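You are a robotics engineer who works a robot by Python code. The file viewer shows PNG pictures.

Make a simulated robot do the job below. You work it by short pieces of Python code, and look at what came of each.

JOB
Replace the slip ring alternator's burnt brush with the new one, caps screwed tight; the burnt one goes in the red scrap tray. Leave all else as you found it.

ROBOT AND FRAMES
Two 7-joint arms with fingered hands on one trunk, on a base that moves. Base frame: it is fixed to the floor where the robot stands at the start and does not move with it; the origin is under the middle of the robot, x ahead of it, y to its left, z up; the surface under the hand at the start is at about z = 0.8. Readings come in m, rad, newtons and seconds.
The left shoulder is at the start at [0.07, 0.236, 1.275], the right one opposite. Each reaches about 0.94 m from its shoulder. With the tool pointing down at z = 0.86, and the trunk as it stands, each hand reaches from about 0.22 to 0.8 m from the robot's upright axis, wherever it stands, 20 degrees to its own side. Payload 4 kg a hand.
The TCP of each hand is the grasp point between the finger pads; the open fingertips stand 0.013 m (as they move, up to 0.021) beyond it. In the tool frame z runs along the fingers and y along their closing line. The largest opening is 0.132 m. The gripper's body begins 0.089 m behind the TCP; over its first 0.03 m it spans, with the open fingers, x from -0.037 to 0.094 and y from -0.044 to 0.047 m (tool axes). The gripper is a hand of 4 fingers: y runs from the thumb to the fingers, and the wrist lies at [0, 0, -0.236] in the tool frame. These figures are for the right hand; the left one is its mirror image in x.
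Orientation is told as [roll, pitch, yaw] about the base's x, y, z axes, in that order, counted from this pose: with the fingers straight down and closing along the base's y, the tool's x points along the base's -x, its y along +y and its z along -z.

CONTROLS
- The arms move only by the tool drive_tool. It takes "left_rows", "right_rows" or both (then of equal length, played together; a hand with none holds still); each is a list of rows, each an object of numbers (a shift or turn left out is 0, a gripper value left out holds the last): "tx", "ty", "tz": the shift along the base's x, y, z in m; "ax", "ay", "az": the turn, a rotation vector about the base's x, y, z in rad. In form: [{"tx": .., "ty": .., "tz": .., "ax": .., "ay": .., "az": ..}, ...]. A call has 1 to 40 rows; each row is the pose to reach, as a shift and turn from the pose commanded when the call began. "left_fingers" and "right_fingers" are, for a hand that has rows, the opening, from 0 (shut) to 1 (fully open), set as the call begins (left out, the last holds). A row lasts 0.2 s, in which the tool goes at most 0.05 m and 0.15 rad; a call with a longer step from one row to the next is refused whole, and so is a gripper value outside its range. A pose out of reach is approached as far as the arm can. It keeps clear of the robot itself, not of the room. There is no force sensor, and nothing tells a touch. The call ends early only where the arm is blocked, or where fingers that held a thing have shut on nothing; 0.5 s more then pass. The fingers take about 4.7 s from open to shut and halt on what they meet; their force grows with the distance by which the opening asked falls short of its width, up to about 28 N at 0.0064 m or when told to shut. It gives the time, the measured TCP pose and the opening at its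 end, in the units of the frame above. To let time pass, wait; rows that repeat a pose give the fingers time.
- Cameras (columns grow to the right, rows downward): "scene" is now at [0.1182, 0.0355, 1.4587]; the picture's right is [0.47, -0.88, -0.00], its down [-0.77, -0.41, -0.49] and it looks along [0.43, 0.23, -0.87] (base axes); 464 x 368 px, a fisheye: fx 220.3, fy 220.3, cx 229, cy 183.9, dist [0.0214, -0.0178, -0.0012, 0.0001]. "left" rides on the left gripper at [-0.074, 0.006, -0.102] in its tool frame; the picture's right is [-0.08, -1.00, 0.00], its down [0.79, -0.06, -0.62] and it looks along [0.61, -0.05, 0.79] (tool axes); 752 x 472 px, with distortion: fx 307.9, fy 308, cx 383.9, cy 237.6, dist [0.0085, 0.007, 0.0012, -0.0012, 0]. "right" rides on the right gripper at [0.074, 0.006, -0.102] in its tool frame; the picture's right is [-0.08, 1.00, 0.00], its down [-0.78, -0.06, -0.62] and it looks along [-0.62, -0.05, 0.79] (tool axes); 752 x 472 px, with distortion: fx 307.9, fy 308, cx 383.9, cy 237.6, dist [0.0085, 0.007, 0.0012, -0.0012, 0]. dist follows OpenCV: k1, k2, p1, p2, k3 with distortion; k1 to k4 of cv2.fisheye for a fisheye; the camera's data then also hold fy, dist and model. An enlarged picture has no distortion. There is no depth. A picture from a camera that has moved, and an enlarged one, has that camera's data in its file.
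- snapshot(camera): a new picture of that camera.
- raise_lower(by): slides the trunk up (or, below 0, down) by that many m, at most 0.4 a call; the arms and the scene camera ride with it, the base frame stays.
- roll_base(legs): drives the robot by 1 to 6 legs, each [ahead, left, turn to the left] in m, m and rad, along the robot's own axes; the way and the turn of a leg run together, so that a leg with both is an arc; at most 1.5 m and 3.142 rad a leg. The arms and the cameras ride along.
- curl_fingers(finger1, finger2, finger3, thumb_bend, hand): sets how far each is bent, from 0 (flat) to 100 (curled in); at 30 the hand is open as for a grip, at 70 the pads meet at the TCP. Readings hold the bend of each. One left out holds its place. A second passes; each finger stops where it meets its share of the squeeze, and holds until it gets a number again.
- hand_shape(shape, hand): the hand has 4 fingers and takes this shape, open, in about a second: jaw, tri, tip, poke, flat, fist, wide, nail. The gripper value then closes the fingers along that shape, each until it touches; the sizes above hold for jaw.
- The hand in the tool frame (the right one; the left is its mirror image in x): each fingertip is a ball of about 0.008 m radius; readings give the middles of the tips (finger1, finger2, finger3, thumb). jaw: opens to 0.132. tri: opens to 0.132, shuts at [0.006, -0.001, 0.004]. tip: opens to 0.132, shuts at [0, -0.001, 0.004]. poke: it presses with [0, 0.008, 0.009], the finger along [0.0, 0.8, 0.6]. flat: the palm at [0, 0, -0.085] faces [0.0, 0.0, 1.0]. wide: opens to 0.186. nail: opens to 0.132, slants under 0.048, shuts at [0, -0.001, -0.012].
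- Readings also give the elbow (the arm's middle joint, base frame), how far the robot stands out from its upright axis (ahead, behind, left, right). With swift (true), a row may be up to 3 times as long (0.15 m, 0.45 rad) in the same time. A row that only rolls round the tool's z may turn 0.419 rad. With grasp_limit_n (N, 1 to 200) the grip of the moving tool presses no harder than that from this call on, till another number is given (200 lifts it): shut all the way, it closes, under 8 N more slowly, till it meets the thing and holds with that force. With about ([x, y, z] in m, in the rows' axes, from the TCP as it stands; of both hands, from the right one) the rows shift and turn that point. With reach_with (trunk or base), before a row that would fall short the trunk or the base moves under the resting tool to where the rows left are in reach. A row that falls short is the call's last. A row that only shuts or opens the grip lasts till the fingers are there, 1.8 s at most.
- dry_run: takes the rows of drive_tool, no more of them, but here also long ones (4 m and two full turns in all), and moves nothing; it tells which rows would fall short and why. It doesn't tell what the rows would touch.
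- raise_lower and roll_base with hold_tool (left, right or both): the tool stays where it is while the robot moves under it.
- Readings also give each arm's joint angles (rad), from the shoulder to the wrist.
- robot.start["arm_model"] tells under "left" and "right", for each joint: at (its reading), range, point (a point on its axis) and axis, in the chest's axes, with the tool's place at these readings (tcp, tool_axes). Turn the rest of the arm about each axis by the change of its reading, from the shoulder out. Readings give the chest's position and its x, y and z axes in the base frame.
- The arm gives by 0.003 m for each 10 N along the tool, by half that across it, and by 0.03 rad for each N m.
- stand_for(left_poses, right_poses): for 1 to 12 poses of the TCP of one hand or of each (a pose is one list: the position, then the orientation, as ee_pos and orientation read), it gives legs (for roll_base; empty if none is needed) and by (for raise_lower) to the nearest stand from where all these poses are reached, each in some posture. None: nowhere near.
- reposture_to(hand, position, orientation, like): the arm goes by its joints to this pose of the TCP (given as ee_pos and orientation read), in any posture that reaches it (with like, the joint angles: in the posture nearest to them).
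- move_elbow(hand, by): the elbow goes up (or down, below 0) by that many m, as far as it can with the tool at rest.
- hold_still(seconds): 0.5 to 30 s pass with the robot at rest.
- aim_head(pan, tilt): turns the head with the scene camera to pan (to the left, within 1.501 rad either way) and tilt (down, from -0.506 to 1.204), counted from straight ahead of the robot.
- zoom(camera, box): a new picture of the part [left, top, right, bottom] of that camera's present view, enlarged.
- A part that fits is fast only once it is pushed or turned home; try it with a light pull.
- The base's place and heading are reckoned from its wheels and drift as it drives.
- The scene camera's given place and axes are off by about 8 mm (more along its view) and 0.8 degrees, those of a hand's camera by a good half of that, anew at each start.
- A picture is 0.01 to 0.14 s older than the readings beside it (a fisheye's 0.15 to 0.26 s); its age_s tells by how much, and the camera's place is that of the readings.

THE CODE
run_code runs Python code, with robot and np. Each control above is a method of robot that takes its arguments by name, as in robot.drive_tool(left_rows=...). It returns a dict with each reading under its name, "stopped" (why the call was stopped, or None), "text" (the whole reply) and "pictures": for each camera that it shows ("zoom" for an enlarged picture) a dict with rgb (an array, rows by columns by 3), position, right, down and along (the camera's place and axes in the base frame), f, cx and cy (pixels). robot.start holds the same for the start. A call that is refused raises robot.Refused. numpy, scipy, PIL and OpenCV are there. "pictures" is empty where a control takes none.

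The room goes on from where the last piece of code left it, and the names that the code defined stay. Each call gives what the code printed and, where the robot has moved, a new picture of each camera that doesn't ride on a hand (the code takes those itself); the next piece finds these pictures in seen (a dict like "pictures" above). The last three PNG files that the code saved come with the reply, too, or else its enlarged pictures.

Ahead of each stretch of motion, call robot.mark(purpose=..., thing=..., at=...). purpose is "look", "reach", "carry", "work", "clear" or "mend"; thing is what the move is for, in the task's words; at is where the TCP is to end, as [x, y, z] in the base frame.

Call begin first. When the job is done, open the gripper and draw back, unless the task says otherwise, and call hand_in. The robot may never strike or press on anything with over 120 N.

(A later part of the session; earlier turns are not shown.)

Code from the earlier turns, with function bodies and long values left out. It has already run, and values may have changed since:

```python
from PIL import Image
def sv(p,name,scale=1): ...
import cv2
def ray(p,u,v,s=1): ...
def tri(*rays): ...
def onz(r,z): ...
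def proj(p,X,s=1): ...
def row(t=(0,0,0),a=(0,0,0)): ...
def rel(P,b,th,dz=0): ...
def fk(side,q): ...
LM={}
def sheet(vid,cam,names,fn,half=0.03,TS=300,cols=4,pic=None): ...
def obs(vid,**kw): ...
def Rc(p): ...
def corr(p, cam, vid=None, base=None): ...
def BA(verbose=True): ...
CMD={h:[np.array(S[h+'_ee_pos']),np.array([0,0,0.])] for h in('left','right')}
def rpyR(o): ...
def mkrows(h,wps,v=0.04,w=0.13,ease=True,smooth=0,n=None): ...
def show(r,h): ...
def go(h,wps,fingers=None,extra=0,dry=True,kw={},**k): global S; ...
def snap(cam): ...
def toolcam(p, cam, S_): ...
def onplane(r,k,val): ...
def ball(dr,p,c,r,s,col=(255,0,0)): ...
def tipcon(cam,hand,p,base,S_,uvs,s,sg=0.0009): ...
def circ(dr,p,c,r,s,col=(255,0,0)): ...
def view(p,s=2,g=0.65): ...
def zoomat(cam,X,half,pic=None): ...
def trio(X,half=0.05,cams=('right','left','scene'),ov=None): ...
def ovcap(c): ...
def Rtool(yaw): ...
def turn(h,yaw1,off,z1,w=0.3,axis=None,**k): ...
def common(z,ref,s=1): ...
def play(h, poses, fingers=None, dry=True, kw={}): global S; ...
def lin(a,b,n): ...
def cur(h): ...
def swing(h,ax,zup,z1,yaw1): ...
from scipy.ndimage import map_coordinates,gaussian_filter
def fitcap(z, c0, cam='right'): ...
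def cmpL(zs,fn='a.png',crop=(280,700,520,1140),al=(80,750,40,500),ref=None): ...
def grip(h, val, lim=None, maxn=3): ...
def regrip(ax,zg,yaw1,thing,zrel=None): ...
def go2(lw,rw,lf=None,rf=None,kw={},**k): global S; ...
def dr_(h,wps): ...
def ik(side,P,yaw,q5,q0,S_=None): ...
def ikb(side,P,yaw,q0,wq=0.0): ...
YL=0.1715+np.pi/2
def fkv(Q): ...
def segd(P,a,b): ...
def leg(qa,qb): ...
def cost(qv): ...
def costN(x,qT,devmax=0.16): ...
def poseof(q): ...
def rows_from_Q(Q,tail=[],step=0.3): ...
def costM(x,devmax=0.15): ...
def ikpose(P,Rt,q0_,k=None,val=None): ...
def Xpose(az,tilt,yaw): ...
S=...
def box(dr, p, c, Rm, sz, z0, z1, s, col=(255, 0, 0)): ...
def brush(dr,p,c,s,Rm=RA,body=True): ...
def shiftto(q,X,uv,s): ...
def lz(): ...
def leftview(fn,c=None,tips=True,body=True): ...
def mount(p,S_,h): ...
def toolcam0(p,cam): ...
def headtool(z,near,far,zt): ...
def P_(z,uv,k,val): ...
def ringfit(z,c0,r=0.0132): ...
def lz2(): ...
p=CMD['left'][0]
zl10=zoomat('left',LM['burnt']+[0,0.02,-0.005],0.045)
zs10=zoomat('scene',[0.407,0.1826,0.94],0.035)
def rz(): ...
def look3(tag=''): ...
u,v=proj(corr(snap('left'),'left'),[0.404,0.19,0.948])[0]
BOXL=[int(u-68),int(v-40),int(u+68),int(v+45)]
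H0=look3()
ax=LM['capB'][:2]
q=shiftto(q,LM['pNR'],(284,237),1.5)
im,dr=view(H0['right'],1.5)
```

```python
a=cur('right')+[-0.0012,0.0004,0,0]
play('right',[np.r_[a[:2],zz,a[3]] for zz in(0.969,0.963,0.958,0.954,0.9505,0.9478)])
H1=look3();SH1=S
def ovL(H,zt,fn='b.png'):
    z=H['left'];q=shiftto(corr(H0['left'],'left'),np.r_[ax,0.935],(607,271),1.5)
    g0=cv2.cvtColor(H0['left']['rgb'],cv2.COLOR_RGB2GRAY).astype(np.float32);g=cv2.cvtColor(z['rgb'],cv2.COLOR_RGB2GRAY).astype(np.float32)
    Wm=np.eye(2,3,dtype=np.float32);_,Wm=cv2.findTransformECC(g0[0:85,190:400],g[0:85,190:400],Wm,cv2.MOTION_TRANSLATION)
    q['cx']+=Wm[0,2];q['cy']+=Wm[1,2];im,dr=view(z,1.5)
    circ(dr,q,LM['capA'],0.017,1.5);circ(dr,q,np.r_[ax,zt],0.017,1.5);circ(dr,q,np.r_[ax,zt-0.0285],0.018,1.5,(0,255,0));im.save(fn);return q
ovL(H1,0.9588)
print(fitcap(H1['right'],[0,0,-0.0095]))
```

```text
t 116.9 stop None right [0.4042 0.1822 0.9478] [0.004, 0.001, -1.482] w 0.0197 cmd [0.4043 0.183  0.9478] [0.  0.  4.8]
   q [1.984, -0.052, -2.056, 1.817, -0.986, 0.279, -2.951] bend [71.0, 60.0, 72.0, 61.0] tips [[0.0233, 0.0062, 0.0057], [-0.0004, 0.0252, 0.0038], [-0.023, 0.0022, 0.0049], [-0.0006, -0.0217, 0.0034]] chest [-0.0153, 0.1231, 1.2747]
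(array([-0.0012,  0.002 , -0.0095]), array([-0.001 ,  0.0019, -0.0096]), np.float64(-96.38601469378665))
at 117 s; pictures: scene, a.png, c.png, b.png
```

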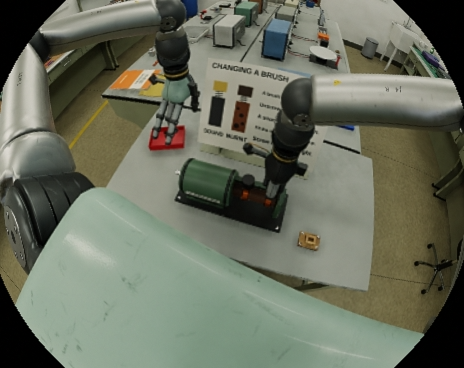

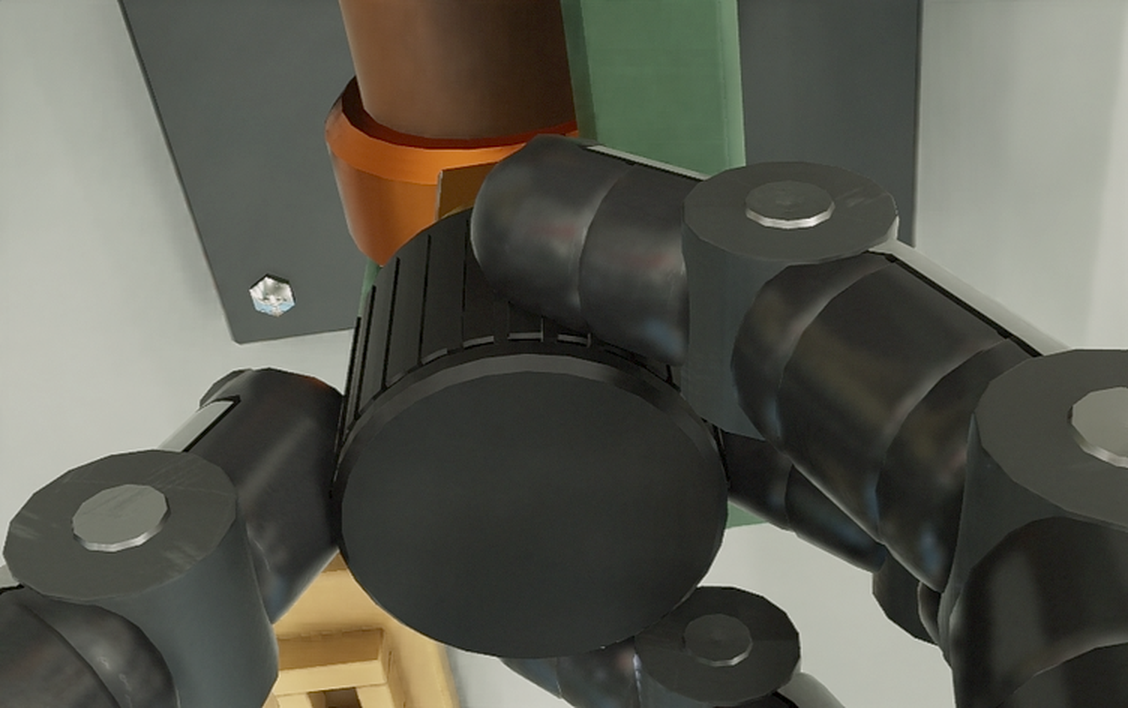

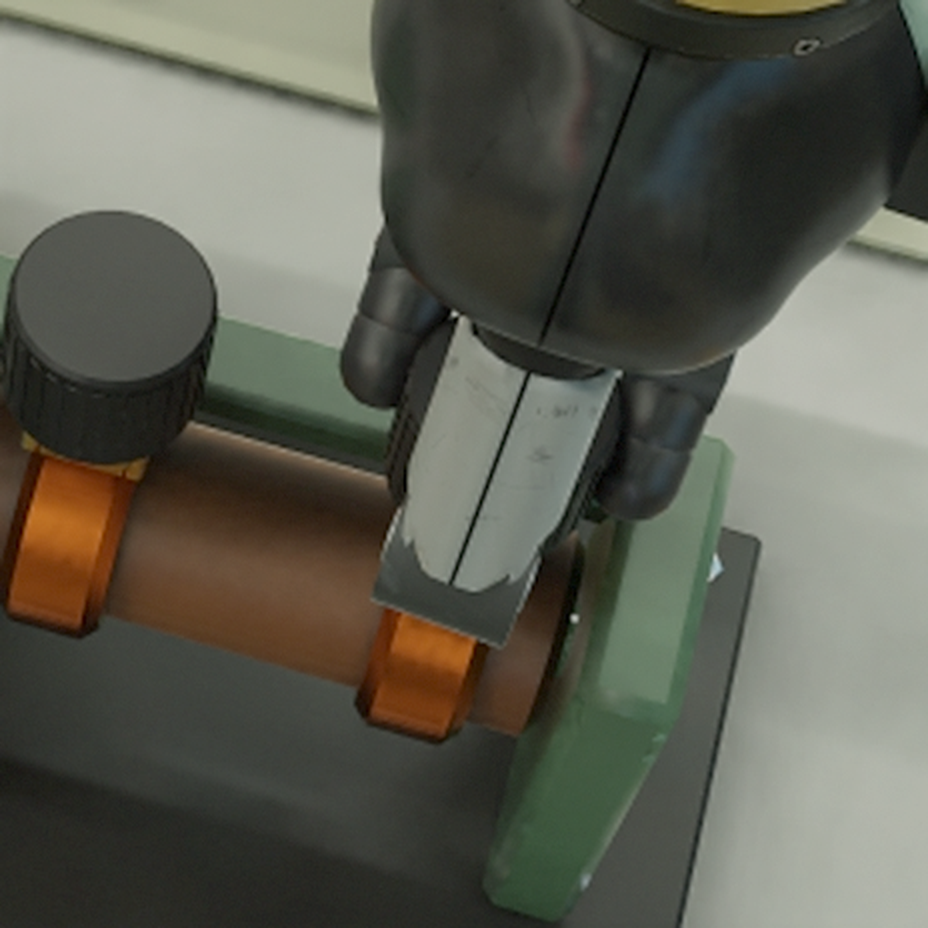

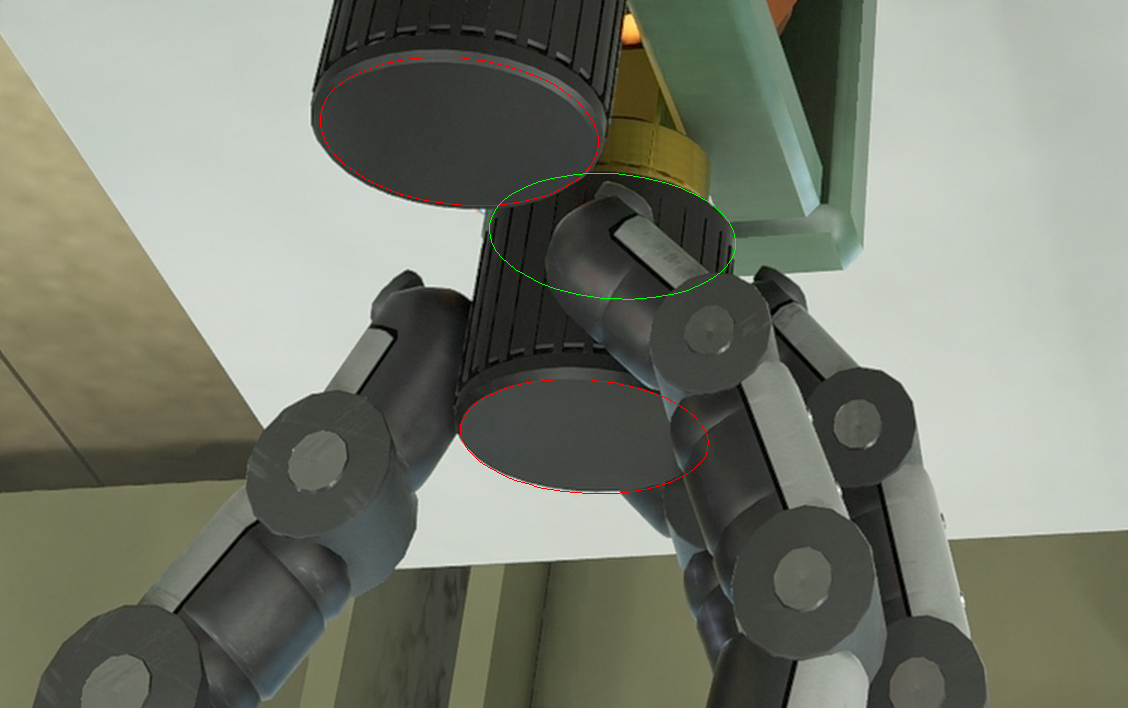

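```python
robot.mark(purpose='work',thing='right-hand brush cap (screw on)',at=[0.405,0.1825,0.9455])
turn('right',-1.05,[0,0.0018],0.9455,w=0.33)
H2=look3();SH2=S
ovL(H2,0.9572)
print(fitcap(H2['right'],[0,0,-0.0095]))
```

```text
t 121.1 stop None right [0.4045 0.1811 0.9455] [-0.002, -0.006, -1.051] w 0.0199 cmd [0.4045 0.1823 0.9455] [ 0.    0.   -1.05]
   q [1.806, 0.009, -1.868, 1.775, -1.243, 0.168, 2.806] bend [71.0, 60.0, 72.0, 61.0] tips [[0.0224, 0.0054, 0.0045], [-0.0004, 0.0252, 0.0038], [-0.023, 0.0022, 0.0049], [-0.0012, -0.0225, 0.0016]] chest [-0.0148, 0.1209, 1.2749]
(array([-0.0016,  0.0024, -0.0095]), array([-0.0011,  0.0022, -0.0102]), np.float64(-93.4457576182987))
at 121 s; pictures: scene, a.png, c.png, b.png
```

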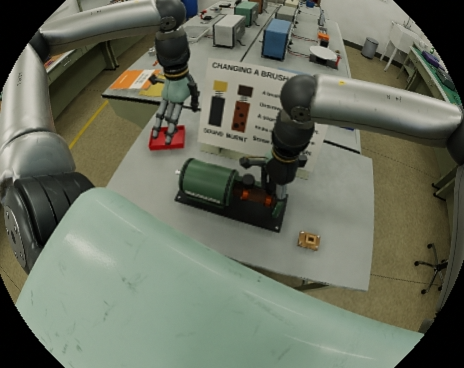

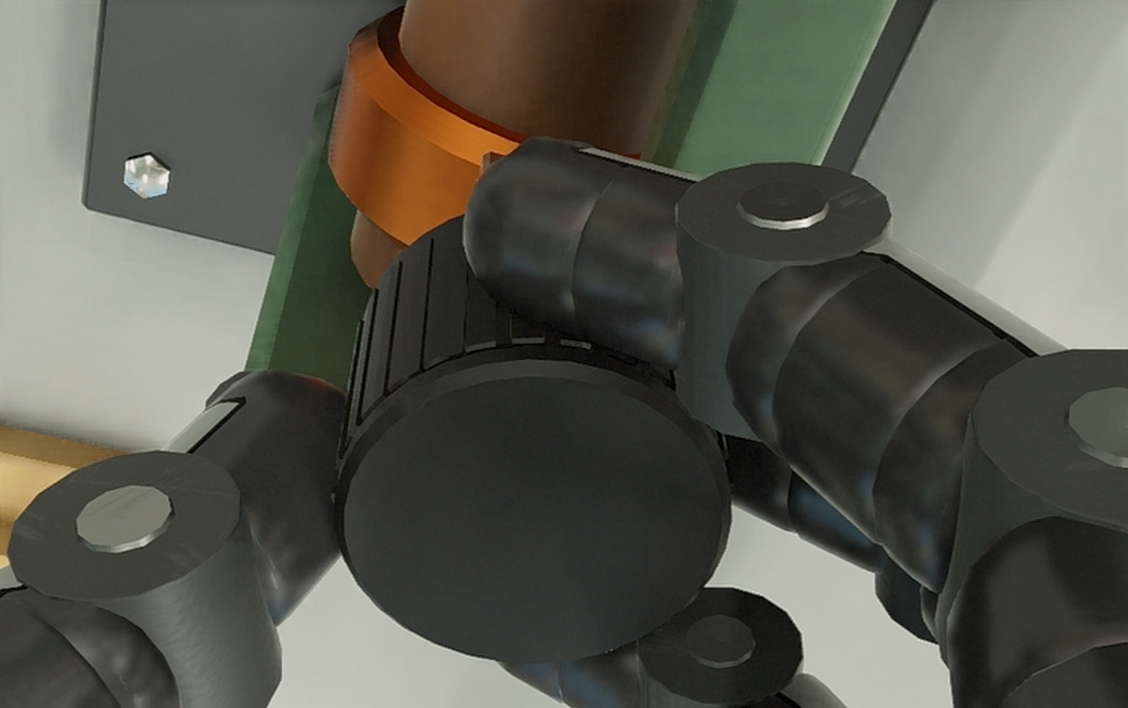

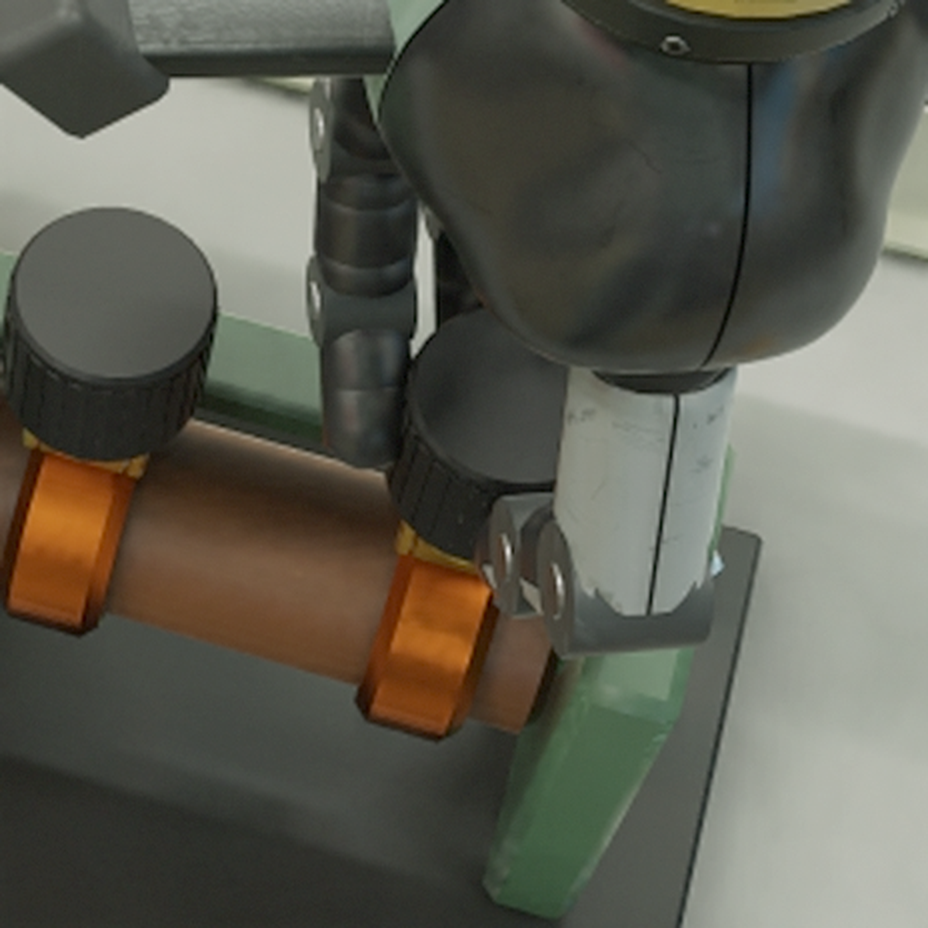

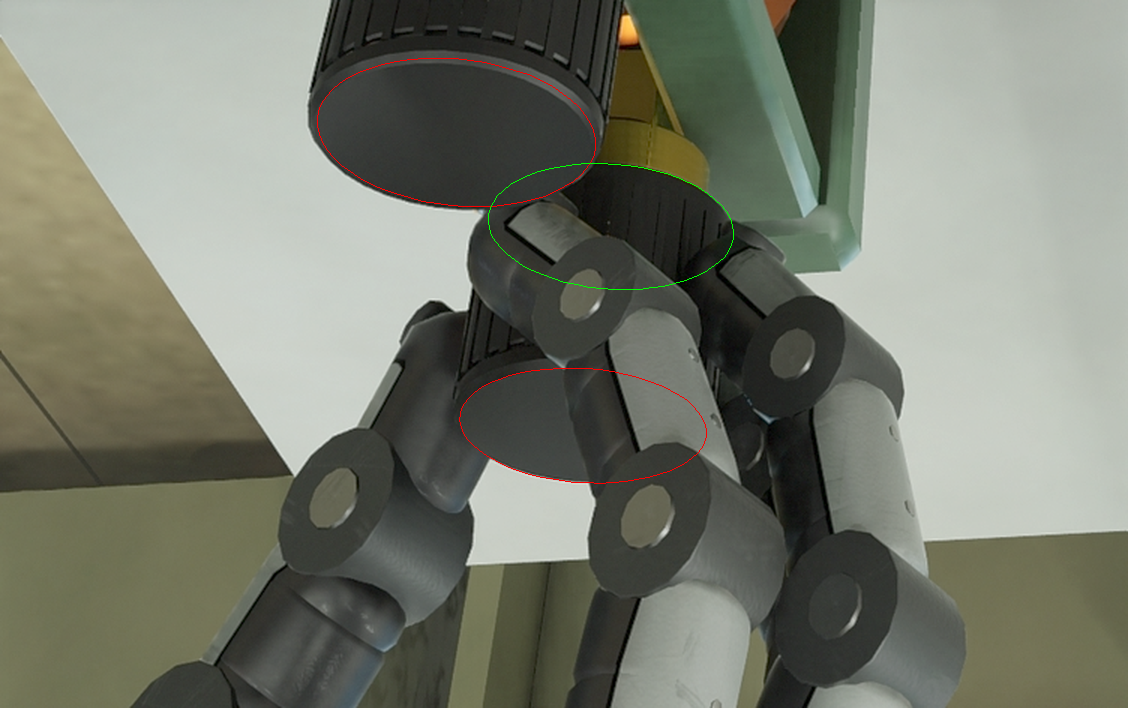

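```python
axB=np.array([0.4064,0.1828]);HS=[]
for zg,zt in ((0.9470,0.9557),(0.9458,0.9543)):
    c=regrip(axB,zg,4.75,'right-hand brush cap')
    assert abs(c[0]+0.0009)<0.002 and abs(c[1])<0.0025
    robot.mark(purpose='work',thing='right-hand brush cap (screw on)',at=[*map(float,axB),zg-0.002])
    grip('right',0.0,200)
    ha=dict(right=rz())
    turn('right',-1.05,[0,0.0005],zg-0.002,axis=axB,w=0.36)
    H=look3();ovL(H,zt);HS.append((ha,H,S))
    print(fitcap(H['right'],[0,0,-0.0095]))
    if S['stopped'] or abs(S['right_orientation'][2]+1.05)>0.02: break
Image.fromarray(np.vstack([np.hstack([(255*(h['right']['rgb'][100:330,200:520]/255.)**0.5).astype(np.uint8) for h in x[:2]]) for x in HS])).resize((1280,460*len(HS)),Image.LANCZOS).save('a.png')
```

```text
t 122.8 stop None right [0.4059 0.1817 0.9448] [-0.002, 0.004, -1.051] w 0.055 cmd [0.4045 0.1823 0.9455] [ 0.    0.   -1.05]
   q [1.801, 0.016, -1.866, 1.777, -1.237, 0.168, 2.803] bend [54.0, 51.0, 54.0, 53.0] tips [[0.0223, 0.0339, 0.005], [0.0, 0.0387, 0.0053], [-0.0224, 0.0347, 0.0065], [-0.0006, -0.0365, 0.0035]] chest [-0.0151, 0.1214, 1.2748]
t 127.1 stop None right [0.4068 0.1846 0.9468] [0.001, -0.004, -1.532] w 0.0506 cmd [0.4064 0.1828 0.947 ] [0.   0.   4.75]
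   q [2.204, -0.199, -2.302, 1.843, -0.606, 0.398, -2.751] bend [55.0, 55.0, 55.0, 54.0] tips [[0.0231, 0.0329, 0.0045], [-0.0005, 0.0324, 0.0058], [-0.0225, 0.0332, 0.0048], [0.0006, -0.0348, 0.0045]] chest [-0.0158, 0.1235, 1.2757]
cap in tool [-0.002  -0.0003 -0.0095]
t 129.8 stop None right [0.4059 0.1821 0.9456] [0.001, -0.004, -1.532] w 0.0197 cmd [0.4064 0.1828 0.947 ] [0.   0.   4.75]
   q [2.204, -0.197, -2.302, 1.848, -0.606, 0.394, -2.747] bend [71.0, 60.0, 72.0, 61.0] tips [[0.023, 0.0063, 0.0053], [-0.0001, 0.0245, 0.0049], [-0.0232, 0.0032, 0.0039], [-0.0004, -0.0241, 0.0031]] chest [-0.0156, 0.1234, 1.2757]
t 134.0 stop None right [0.4054 0.1831 0.9439] [0.0, -0.002, -1.049] w 0.0194 cmd [0.406  0.1826 0.945 ] [ 0.    0.   -1.05]
   q [1.78, 0.017, -1.847, 1.768, -1.265, 0.148, 2.793] bend [71.0, 60.0, 72.0, 61.0] tips [[0.0224, 0.0054, 0.0043], [-0.0001, 0.0245, 0.0049], [-0.0231, 0.0041, 0.0051], [0.0, -0.0234, 0.0031]] chest [-0.0156, 0.1231, 1.2752]
(array([-0.0016,  0.0012, -0.0095]), array([-0.0011,  0.0012, -0.0104]), np.float64(-98.91031594454246))
t 135.7 stop None right [0.4062 0.1823 0.9469] [0.0, -0.002, -1.049] w 0.0536 cmd [0.406  0.1826 0.945 ] [ 0.    0.   -1.05]
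   q [1.78, 0.017, -1.845, 1.766, -1.267, 0.152, 2.791] bend [55.0, 53.0, 54.0, 53.0] tips [[0.0233, 0.0323, 0.0051], [-0.0009, 0.0361, 0.0045], [-0.0227, 0.0343, 0.0045], [0.0, -0.0373, 0.0049]] chest [-0.0153, 0.1233, 1.2752]
t 139.7 stop None right [0.4064 0.1828 0.9467] [-0.003, -0.006, -1.527] w 0.0505 cmd [0.4064 0.1828 0.9458] [0.   0.   4.75]
   q [2.183, -0.183, -2.281, 1.841, -0.642, 0.393, -2.772] bend [55.0, 55.0, 55.0, 55.0] tips [[0.0233, 0.0323, 0.0051], [0.0003, 0.0335, 0.0046], [-0.023, 0.033, 0.0052], [0.0001, -0.0364, 0.0042]] chest [-0.0162, 0.1232, 1.2746]
cap in tool [-0.0017  0.     -0.0094]
t 142.4 stop None right [0.4052 0.182  0.9446] [-0.002, -0.003, -1.533] w 0.02 cmd [0.4064 0.1828 0.9458] [0.   0.   4.75]
   q [2.182, -0.182, -2.281, 1.843, -0.642, 0.387, -2.766] bend [70.0, 60.0, 74.0, 60.0] tips [[0.0233, 0.0067, 0.0052], [-0.0006, 0.0242, 0.0045], [-0.0231, -0.0009, 0.0037], [-0.0004, -0.0242, 0.004]] chest [-0.0166, 0.1228, 1.2746]
t 146.5 stop None right [0.4052 0.1825 0.9434] [0.0, -0.005, -1.055] w 0.0184 cmd [0.406  0.1826 0.9438] [ 0.    0.   -1.05]
   q [1.784, 0.014, -1.854, 1.768, -1.26, 0.15, 2.8] bend [70.0, 60.0, 73.0, 61.0] tips [[0.0233, 0.0067, 0.0052], [-0.0006, 0.0242, 0.0045], [-0.0227, 0.0006, 0.0044], [0.0004, -0.0231, 0.0027]] chest [-0.0146, 0.1224, 1.2747]
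(array([-0.0012,  0.0012, -0.0095]), array([-0.0008,  0.0011, -0.0099]), np.float64(-93.66275730245641))
at 147 s; pictures: scene, c.png, b.png, a.png
```

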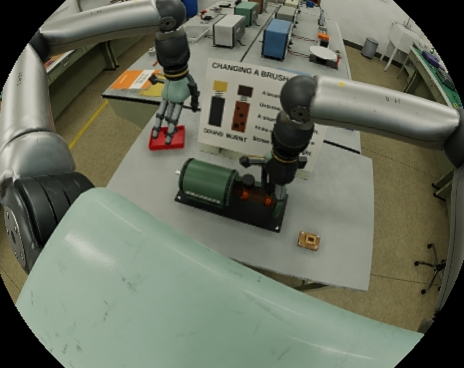

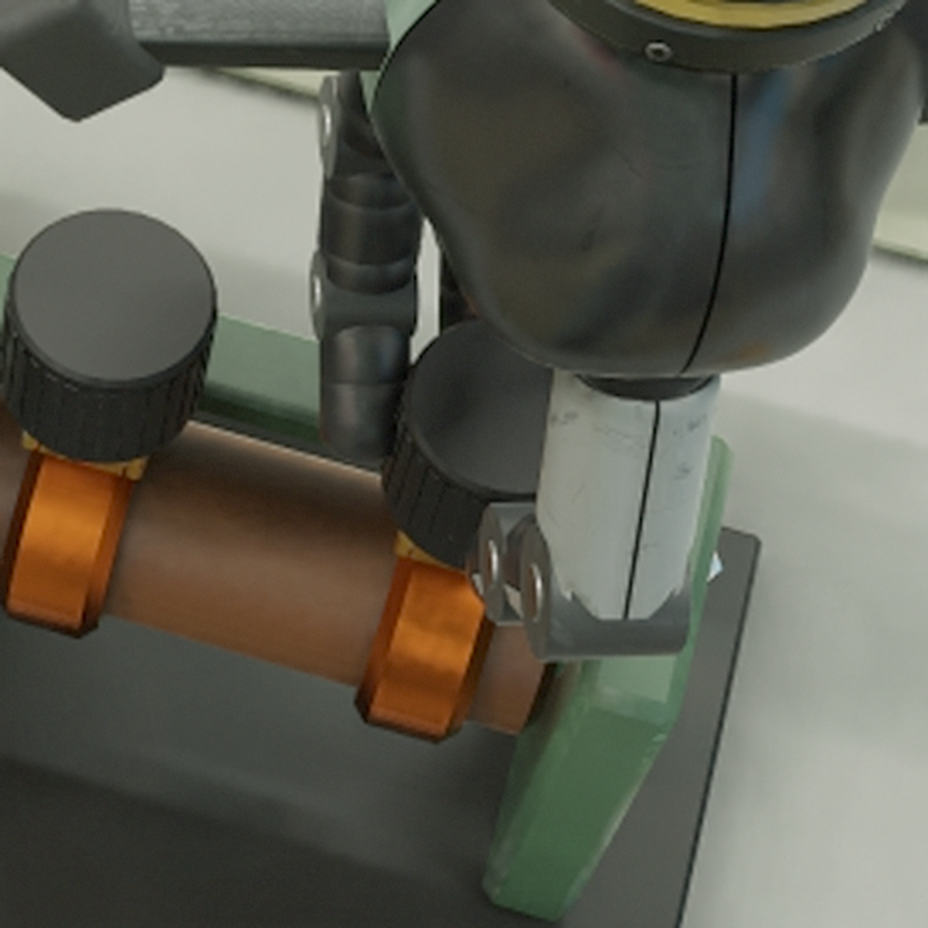

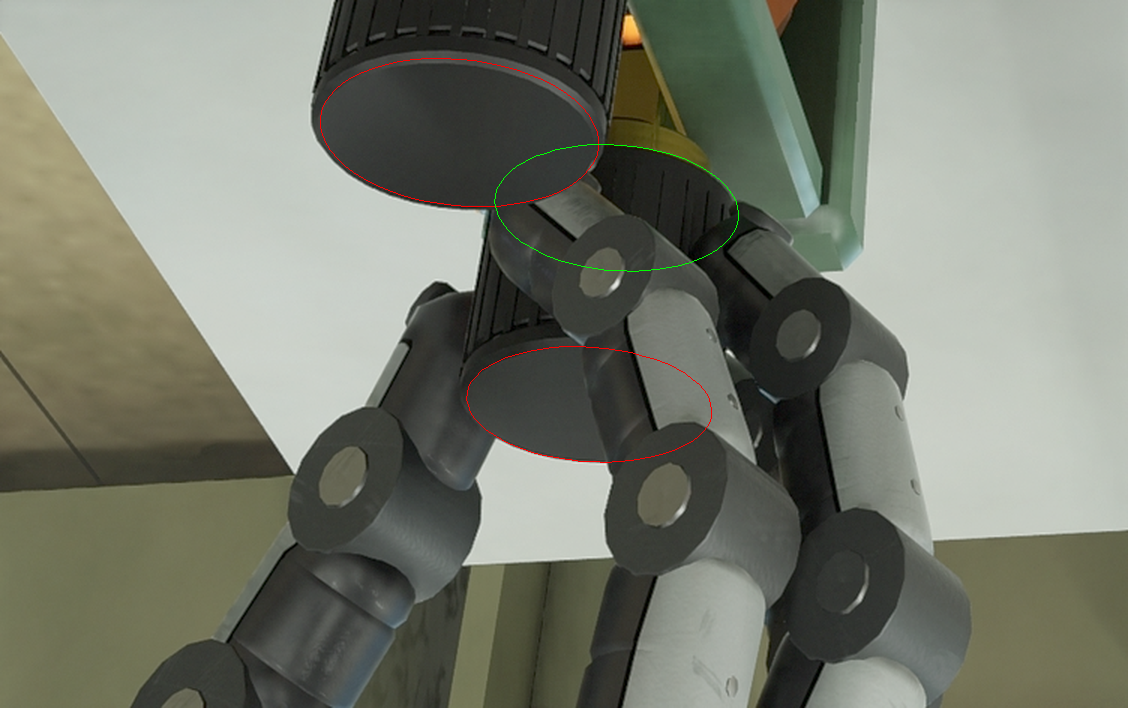

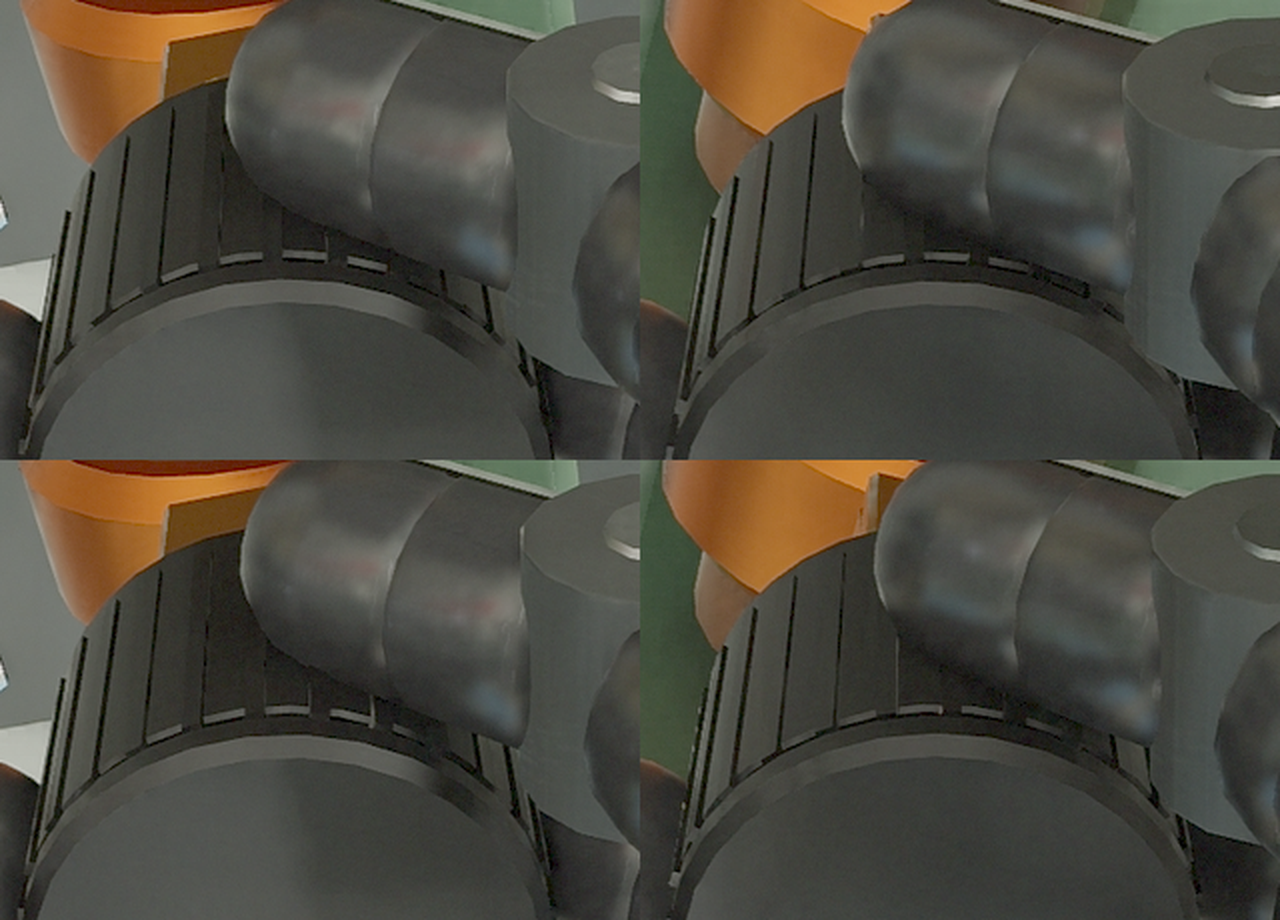

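```python
def ribs(z,plot=None):
    c=fitcap(z,[0,0,-0.0098])[1];q=toolcam0(z,'right');g=np.log(z['rgb'].astype(float).mean(2)+8)
    th=np.linspace(-0.9,0.15,200);zs=np.linspace(0.0015,0.012,40)
    P=np.array([[c+[0.0182*np.cos(t),0.0182*np.sin(t),zz] for t in th] for zz in zs]).reshape(-1,3)
    U=map_coordinates(g,proj(q,P).T[::-1],order=1).reshape(len(zs),-1)
    pr=U[12:].mean(0);pr=pr-gaussian_filter(pr,8)
    return U,pr,th
def ribshift(z0,z1):
    _,a,th=ribs(z0);_,b,_=ribs(z1);n=120
    ks=np.arange(-25,26);cc=[np.dot(a[25:25+n],b[25+k:25+k+n]) for k in ks]
    return ks[int(np.argmax(cc))]*(th[1]-th[0])
print([ribshift(x[0]['right'],x[1]['right']) for x in HS],ribshift(H1['right'],H2['right']))
c=regrip(axB,0.9445,2.9,'right-hand brush cap')
assert abs(c[0]+0.0009)<0.0022 and abs(c[1])<0.0025
robot.mark(purpose='work',thing='right-hand brush cap (tighten)',at=[*map(float,axB),0.9435])
grip('right',0.0,200)
ZR=[rz()]
for y in (1.98,1.33,0.68,0.03,-0.62):
    turn('right',y,[0,0.0005],0.9435,axis=axB,w=0.25)
    ZR.append(rz());sft=ribshift(ZR[-2],ZR[-1]);print('rib shift',sft,'lag',S['right_orientation'][2]-y)
    if S['stopped'] or abs(sft)>0.035 or abs(S['right_orientation'][2]-y)>0.02: break
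H5=look3();ovL(H5,0.9538)
U=np.vstack([ribs(z)[0] for z in ZR]);Image.fromarray(np.clip((U-2.5)*120,0,255).astype(np.uint8)).resize((1000,U.shape[0]*4),Image.LANCZOS).save('c.png')
```

```text
[np.float64(-0.015829145728643135), np.float64(-0.05804020100502483)] -0.005276381909547712
t 148.2 stop None right [0.4069 0.1812 0.9439] [-0.001, -0.003, -1.051] w 0.055 cmd [0.406  0.1826 0.9438] [ 0.    0.   -1.05]
   q [1.784, 0.012, -1.854, 1.763, -1.258, 0.152, 2.794] bend [54.0, 52.0, 54.0, 53.0] tips [[0.0234, 0.0341, 0.0052], [0.0004, 0.0382, 0.0054], [-0.0233, 0.0346, 0.0044], [-0.0004, -0.0368, 0.003]] chest [-0.0143, 0.1225, 1.2747]
t 151.4 stop None right [0.4063 0.1847 0.9446] [0.001, -0.005, 2.9] w 0.0506 cmd [0.4064 0.1828 0.9445] [0.  0.  2.9]
   q [2.117, -0.134, -2.215, 1.831, -0.754, 0.36, -0.965] bend [55.0, 55.0, 55.0, 55.0] tips [[0.023, 0.0331, 0.0051], [0.0, 0.0338, 0.0046], [-0.0233, 0.0346, 0.0044], [-0.0001, -0.0352, 0.0038]] chest [-0.0145, 0.1228, 1.2745]
cap in tool [-0.0017 -0.0001 -0.0088]
t 154.1 stop None right [0.4057 0.1843 0.9432] [0.002, -0.005, 2.898] w 0.0212 cmd [0.4064 0.1828 0.9445] [0.  0.  2.9]
   q [2.115, -0.136, -2.215, 1.829, -0.754, 0.36, -0.963] bend [72.0, 61.0, 71.0, 60.0] tips [[0.0233, 0.0048, 0.004], [-0.0001, 0.0242, 0.0059], [-0.0231, 0.0053, 0.0036], [-0.0001, -0.0232, 0.0026]] chest [-0.0139, 0.1223, 1.2739]
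t 155.5 stop None right [0.4078 0.1828 0.9436] [0.006, 0.001, 1.978] w 0.021 cmd [0.4069 0.183  0.9435] [0.   0.   1.98]
   q [2.009, -0.072, -2.1, 1.805, -0.934, 0.305, -0.12] bend [72.0, 60.0, 71.0, 60.0] tips [[0.0233, 0.0048, 0.004], [-0.0001, 0.0242, 0.0059], [-0.0232, 0.0063, 0.0033], [0.0004, -0.0227, 0.0021]] chest [-0.0141, 0.1223, 1.2735]
rib shift 0.005276381909547712 lag -0.0020000000000000018
t 156.7 stop None right [0.4079 0.1825 0.9433] [0.007, 0.002, 1.331] w 0.021 cmd [0.4069 0.1827 0.9435] [0.   0.   1.33]
   q [1.932, -0.035, -2.019, 1.791, -1.044, 0.26, 0.48] bend [72.0, 60.0, 71.0, 60.0] tips [[0.0233, 0.0048, 0.004], [-0.0001, 0.0242, 0.0059], [-0.0231, 0.005, 0.0041], [0.0004, -0.0227, 0.0021]] chest [-0.0148, 0.1225, 1.2743]
rib shift -0.026381909547738558 lag 0.0009999999999998899
t 157.9 stop None right [0.4078 0.1809 0.9418] [0.001, 0.001, 0.698] w 0.0204 cmd [0.4067 0.1824 0.9435] [0.   0.   0.68]
   q [1.866, -0.007, -1.946, 1.784, -1.141, 0.208, 1.08] bend [74.0, 60.0, 71.0, 60.0] tips [[0.0232, -0.0018, 0.0023], [0.0005, 0.0242, 0.0051], [-0.0234, 0.0057, 0.0051], [-0.0001, -0.0214, 0.0016]] chest [-0.0136, 0.1214, 1.2752]
rib shift 0.005276381909547712 lag 0.017999999999999905
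t 159.1 stop None right [0.4062 0.1805 0.9425] [0.003, -0.002, 0.052] w 0.0203 cmd [0.4064 0.1823 0.9435] [0.   0.   0.03]
   q [1.801, 0.021, -1.876, 1.78, -1.227, 0.159, 1.7] bend [75.0, 59.0, 71.0, 61.0] tips [[0.023, -0.004, 0.0009], [-0.0005, 0.0261, 0.005], [-0.0234, 0.0057, 0.0051], [0.0006, -0.0214, 0.0012]] chest [-0.014, 0.1211, 1.2751]
rib shift 0.015829145728643135 lag 0.022
at 159 s; pictures: scene, a.png, b.png, c.png
```

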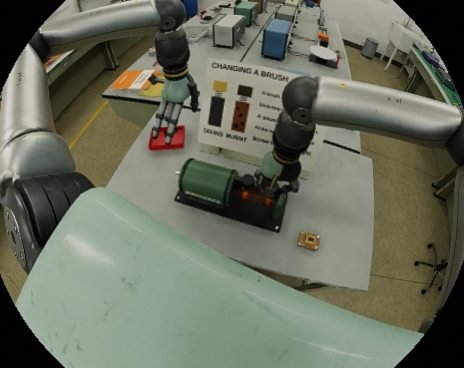

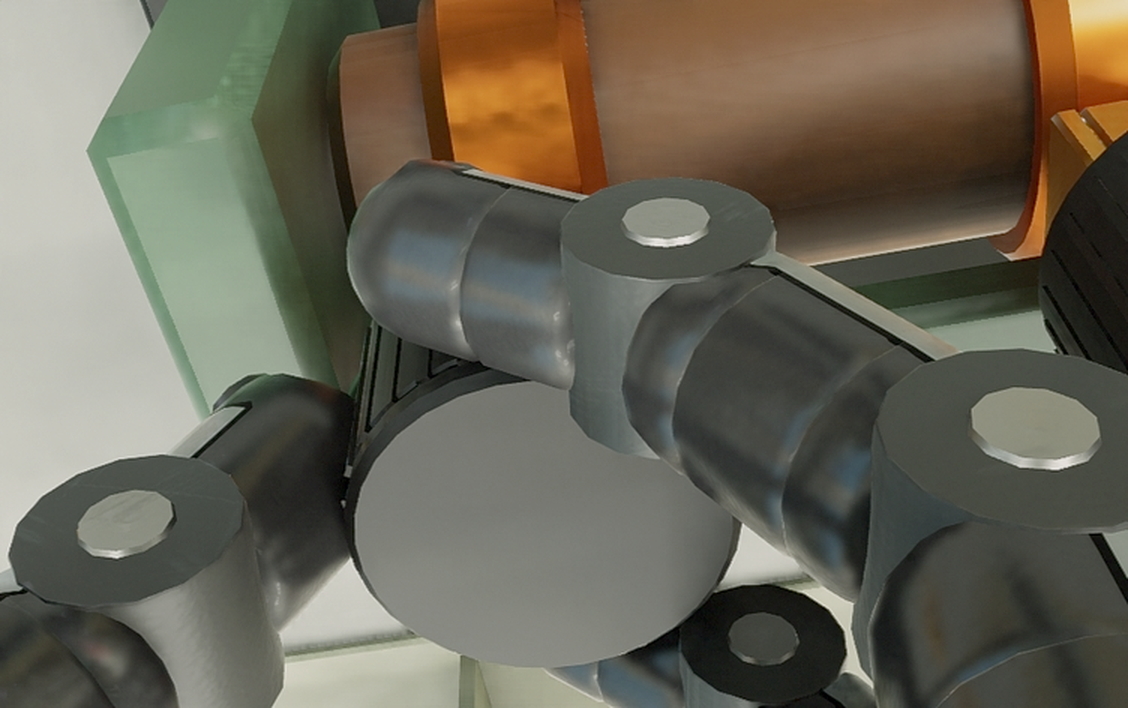

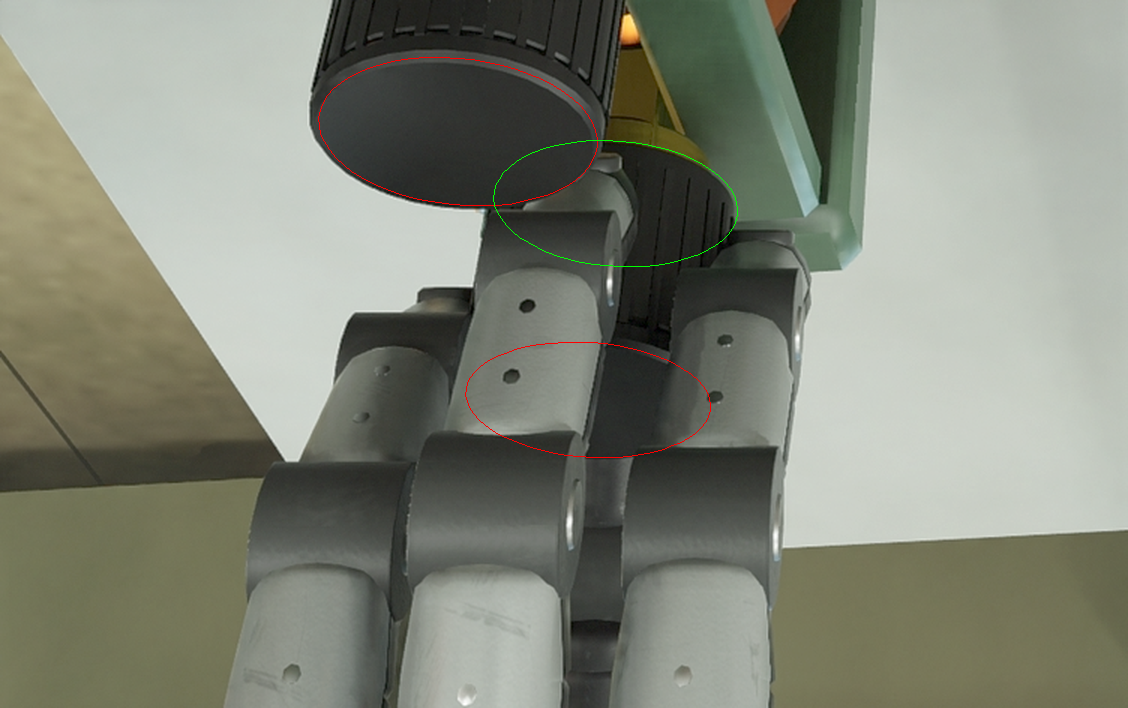

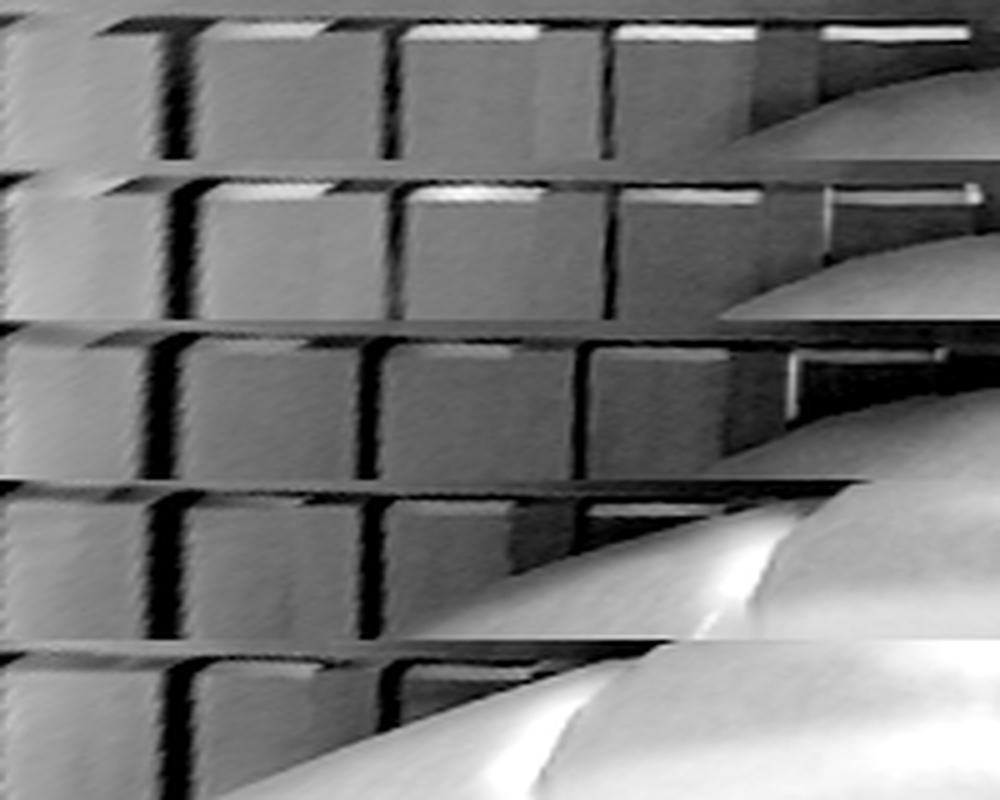

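```python
turn('right',-0.08,[0,0.0005],0.9435,axis=axB,w=0.25)
H6=look3();print('rib shift in hand',ribshift(H5['right'],H6['right']),'lag',S['right_orientation'][2]+0.08)
t=[(255*(cv2.resize(h['left']['rgb'][70:240,390:520],None,fx=4.5,fy=4.5,interpolation=cv2.INTER_CUBIC)/255.)**0.45).astype(np.uint8) for h in (H5,H6)]
for x in t:
    for k in range(0,x.shape[1],50): x[::6,k]=(255,0,0)
Image.fromarray(np.hstack(t)).save('b.png')
```

```text
t 159.7 stop None right [0.4059 0.1807 0.9427] [0.001, 0.001, -0.063] w 0.0201 cmd [0.4064 0.1823 0.9435] [ 0.    0.   -0.08]
   q [1.833, 0.009, -1.913, 1.784, -1.183, 0.183, 1.827] bend [74.0, 59.0, 71.0, 61.0] tips [[0.0232, -0.0016, 0.0035], [-0.0005, 0.0261, 0.005], [-0.0234, 0.0057, 0.0051], [0.0006, -0.0214, 0.0012]] chest [-0.015, 0.1208, 1.2747]
rib shift in hand -0.10552763819095423 lag 0.017
at 160 s; pictures: scene, a.png, c.png, b.png
```

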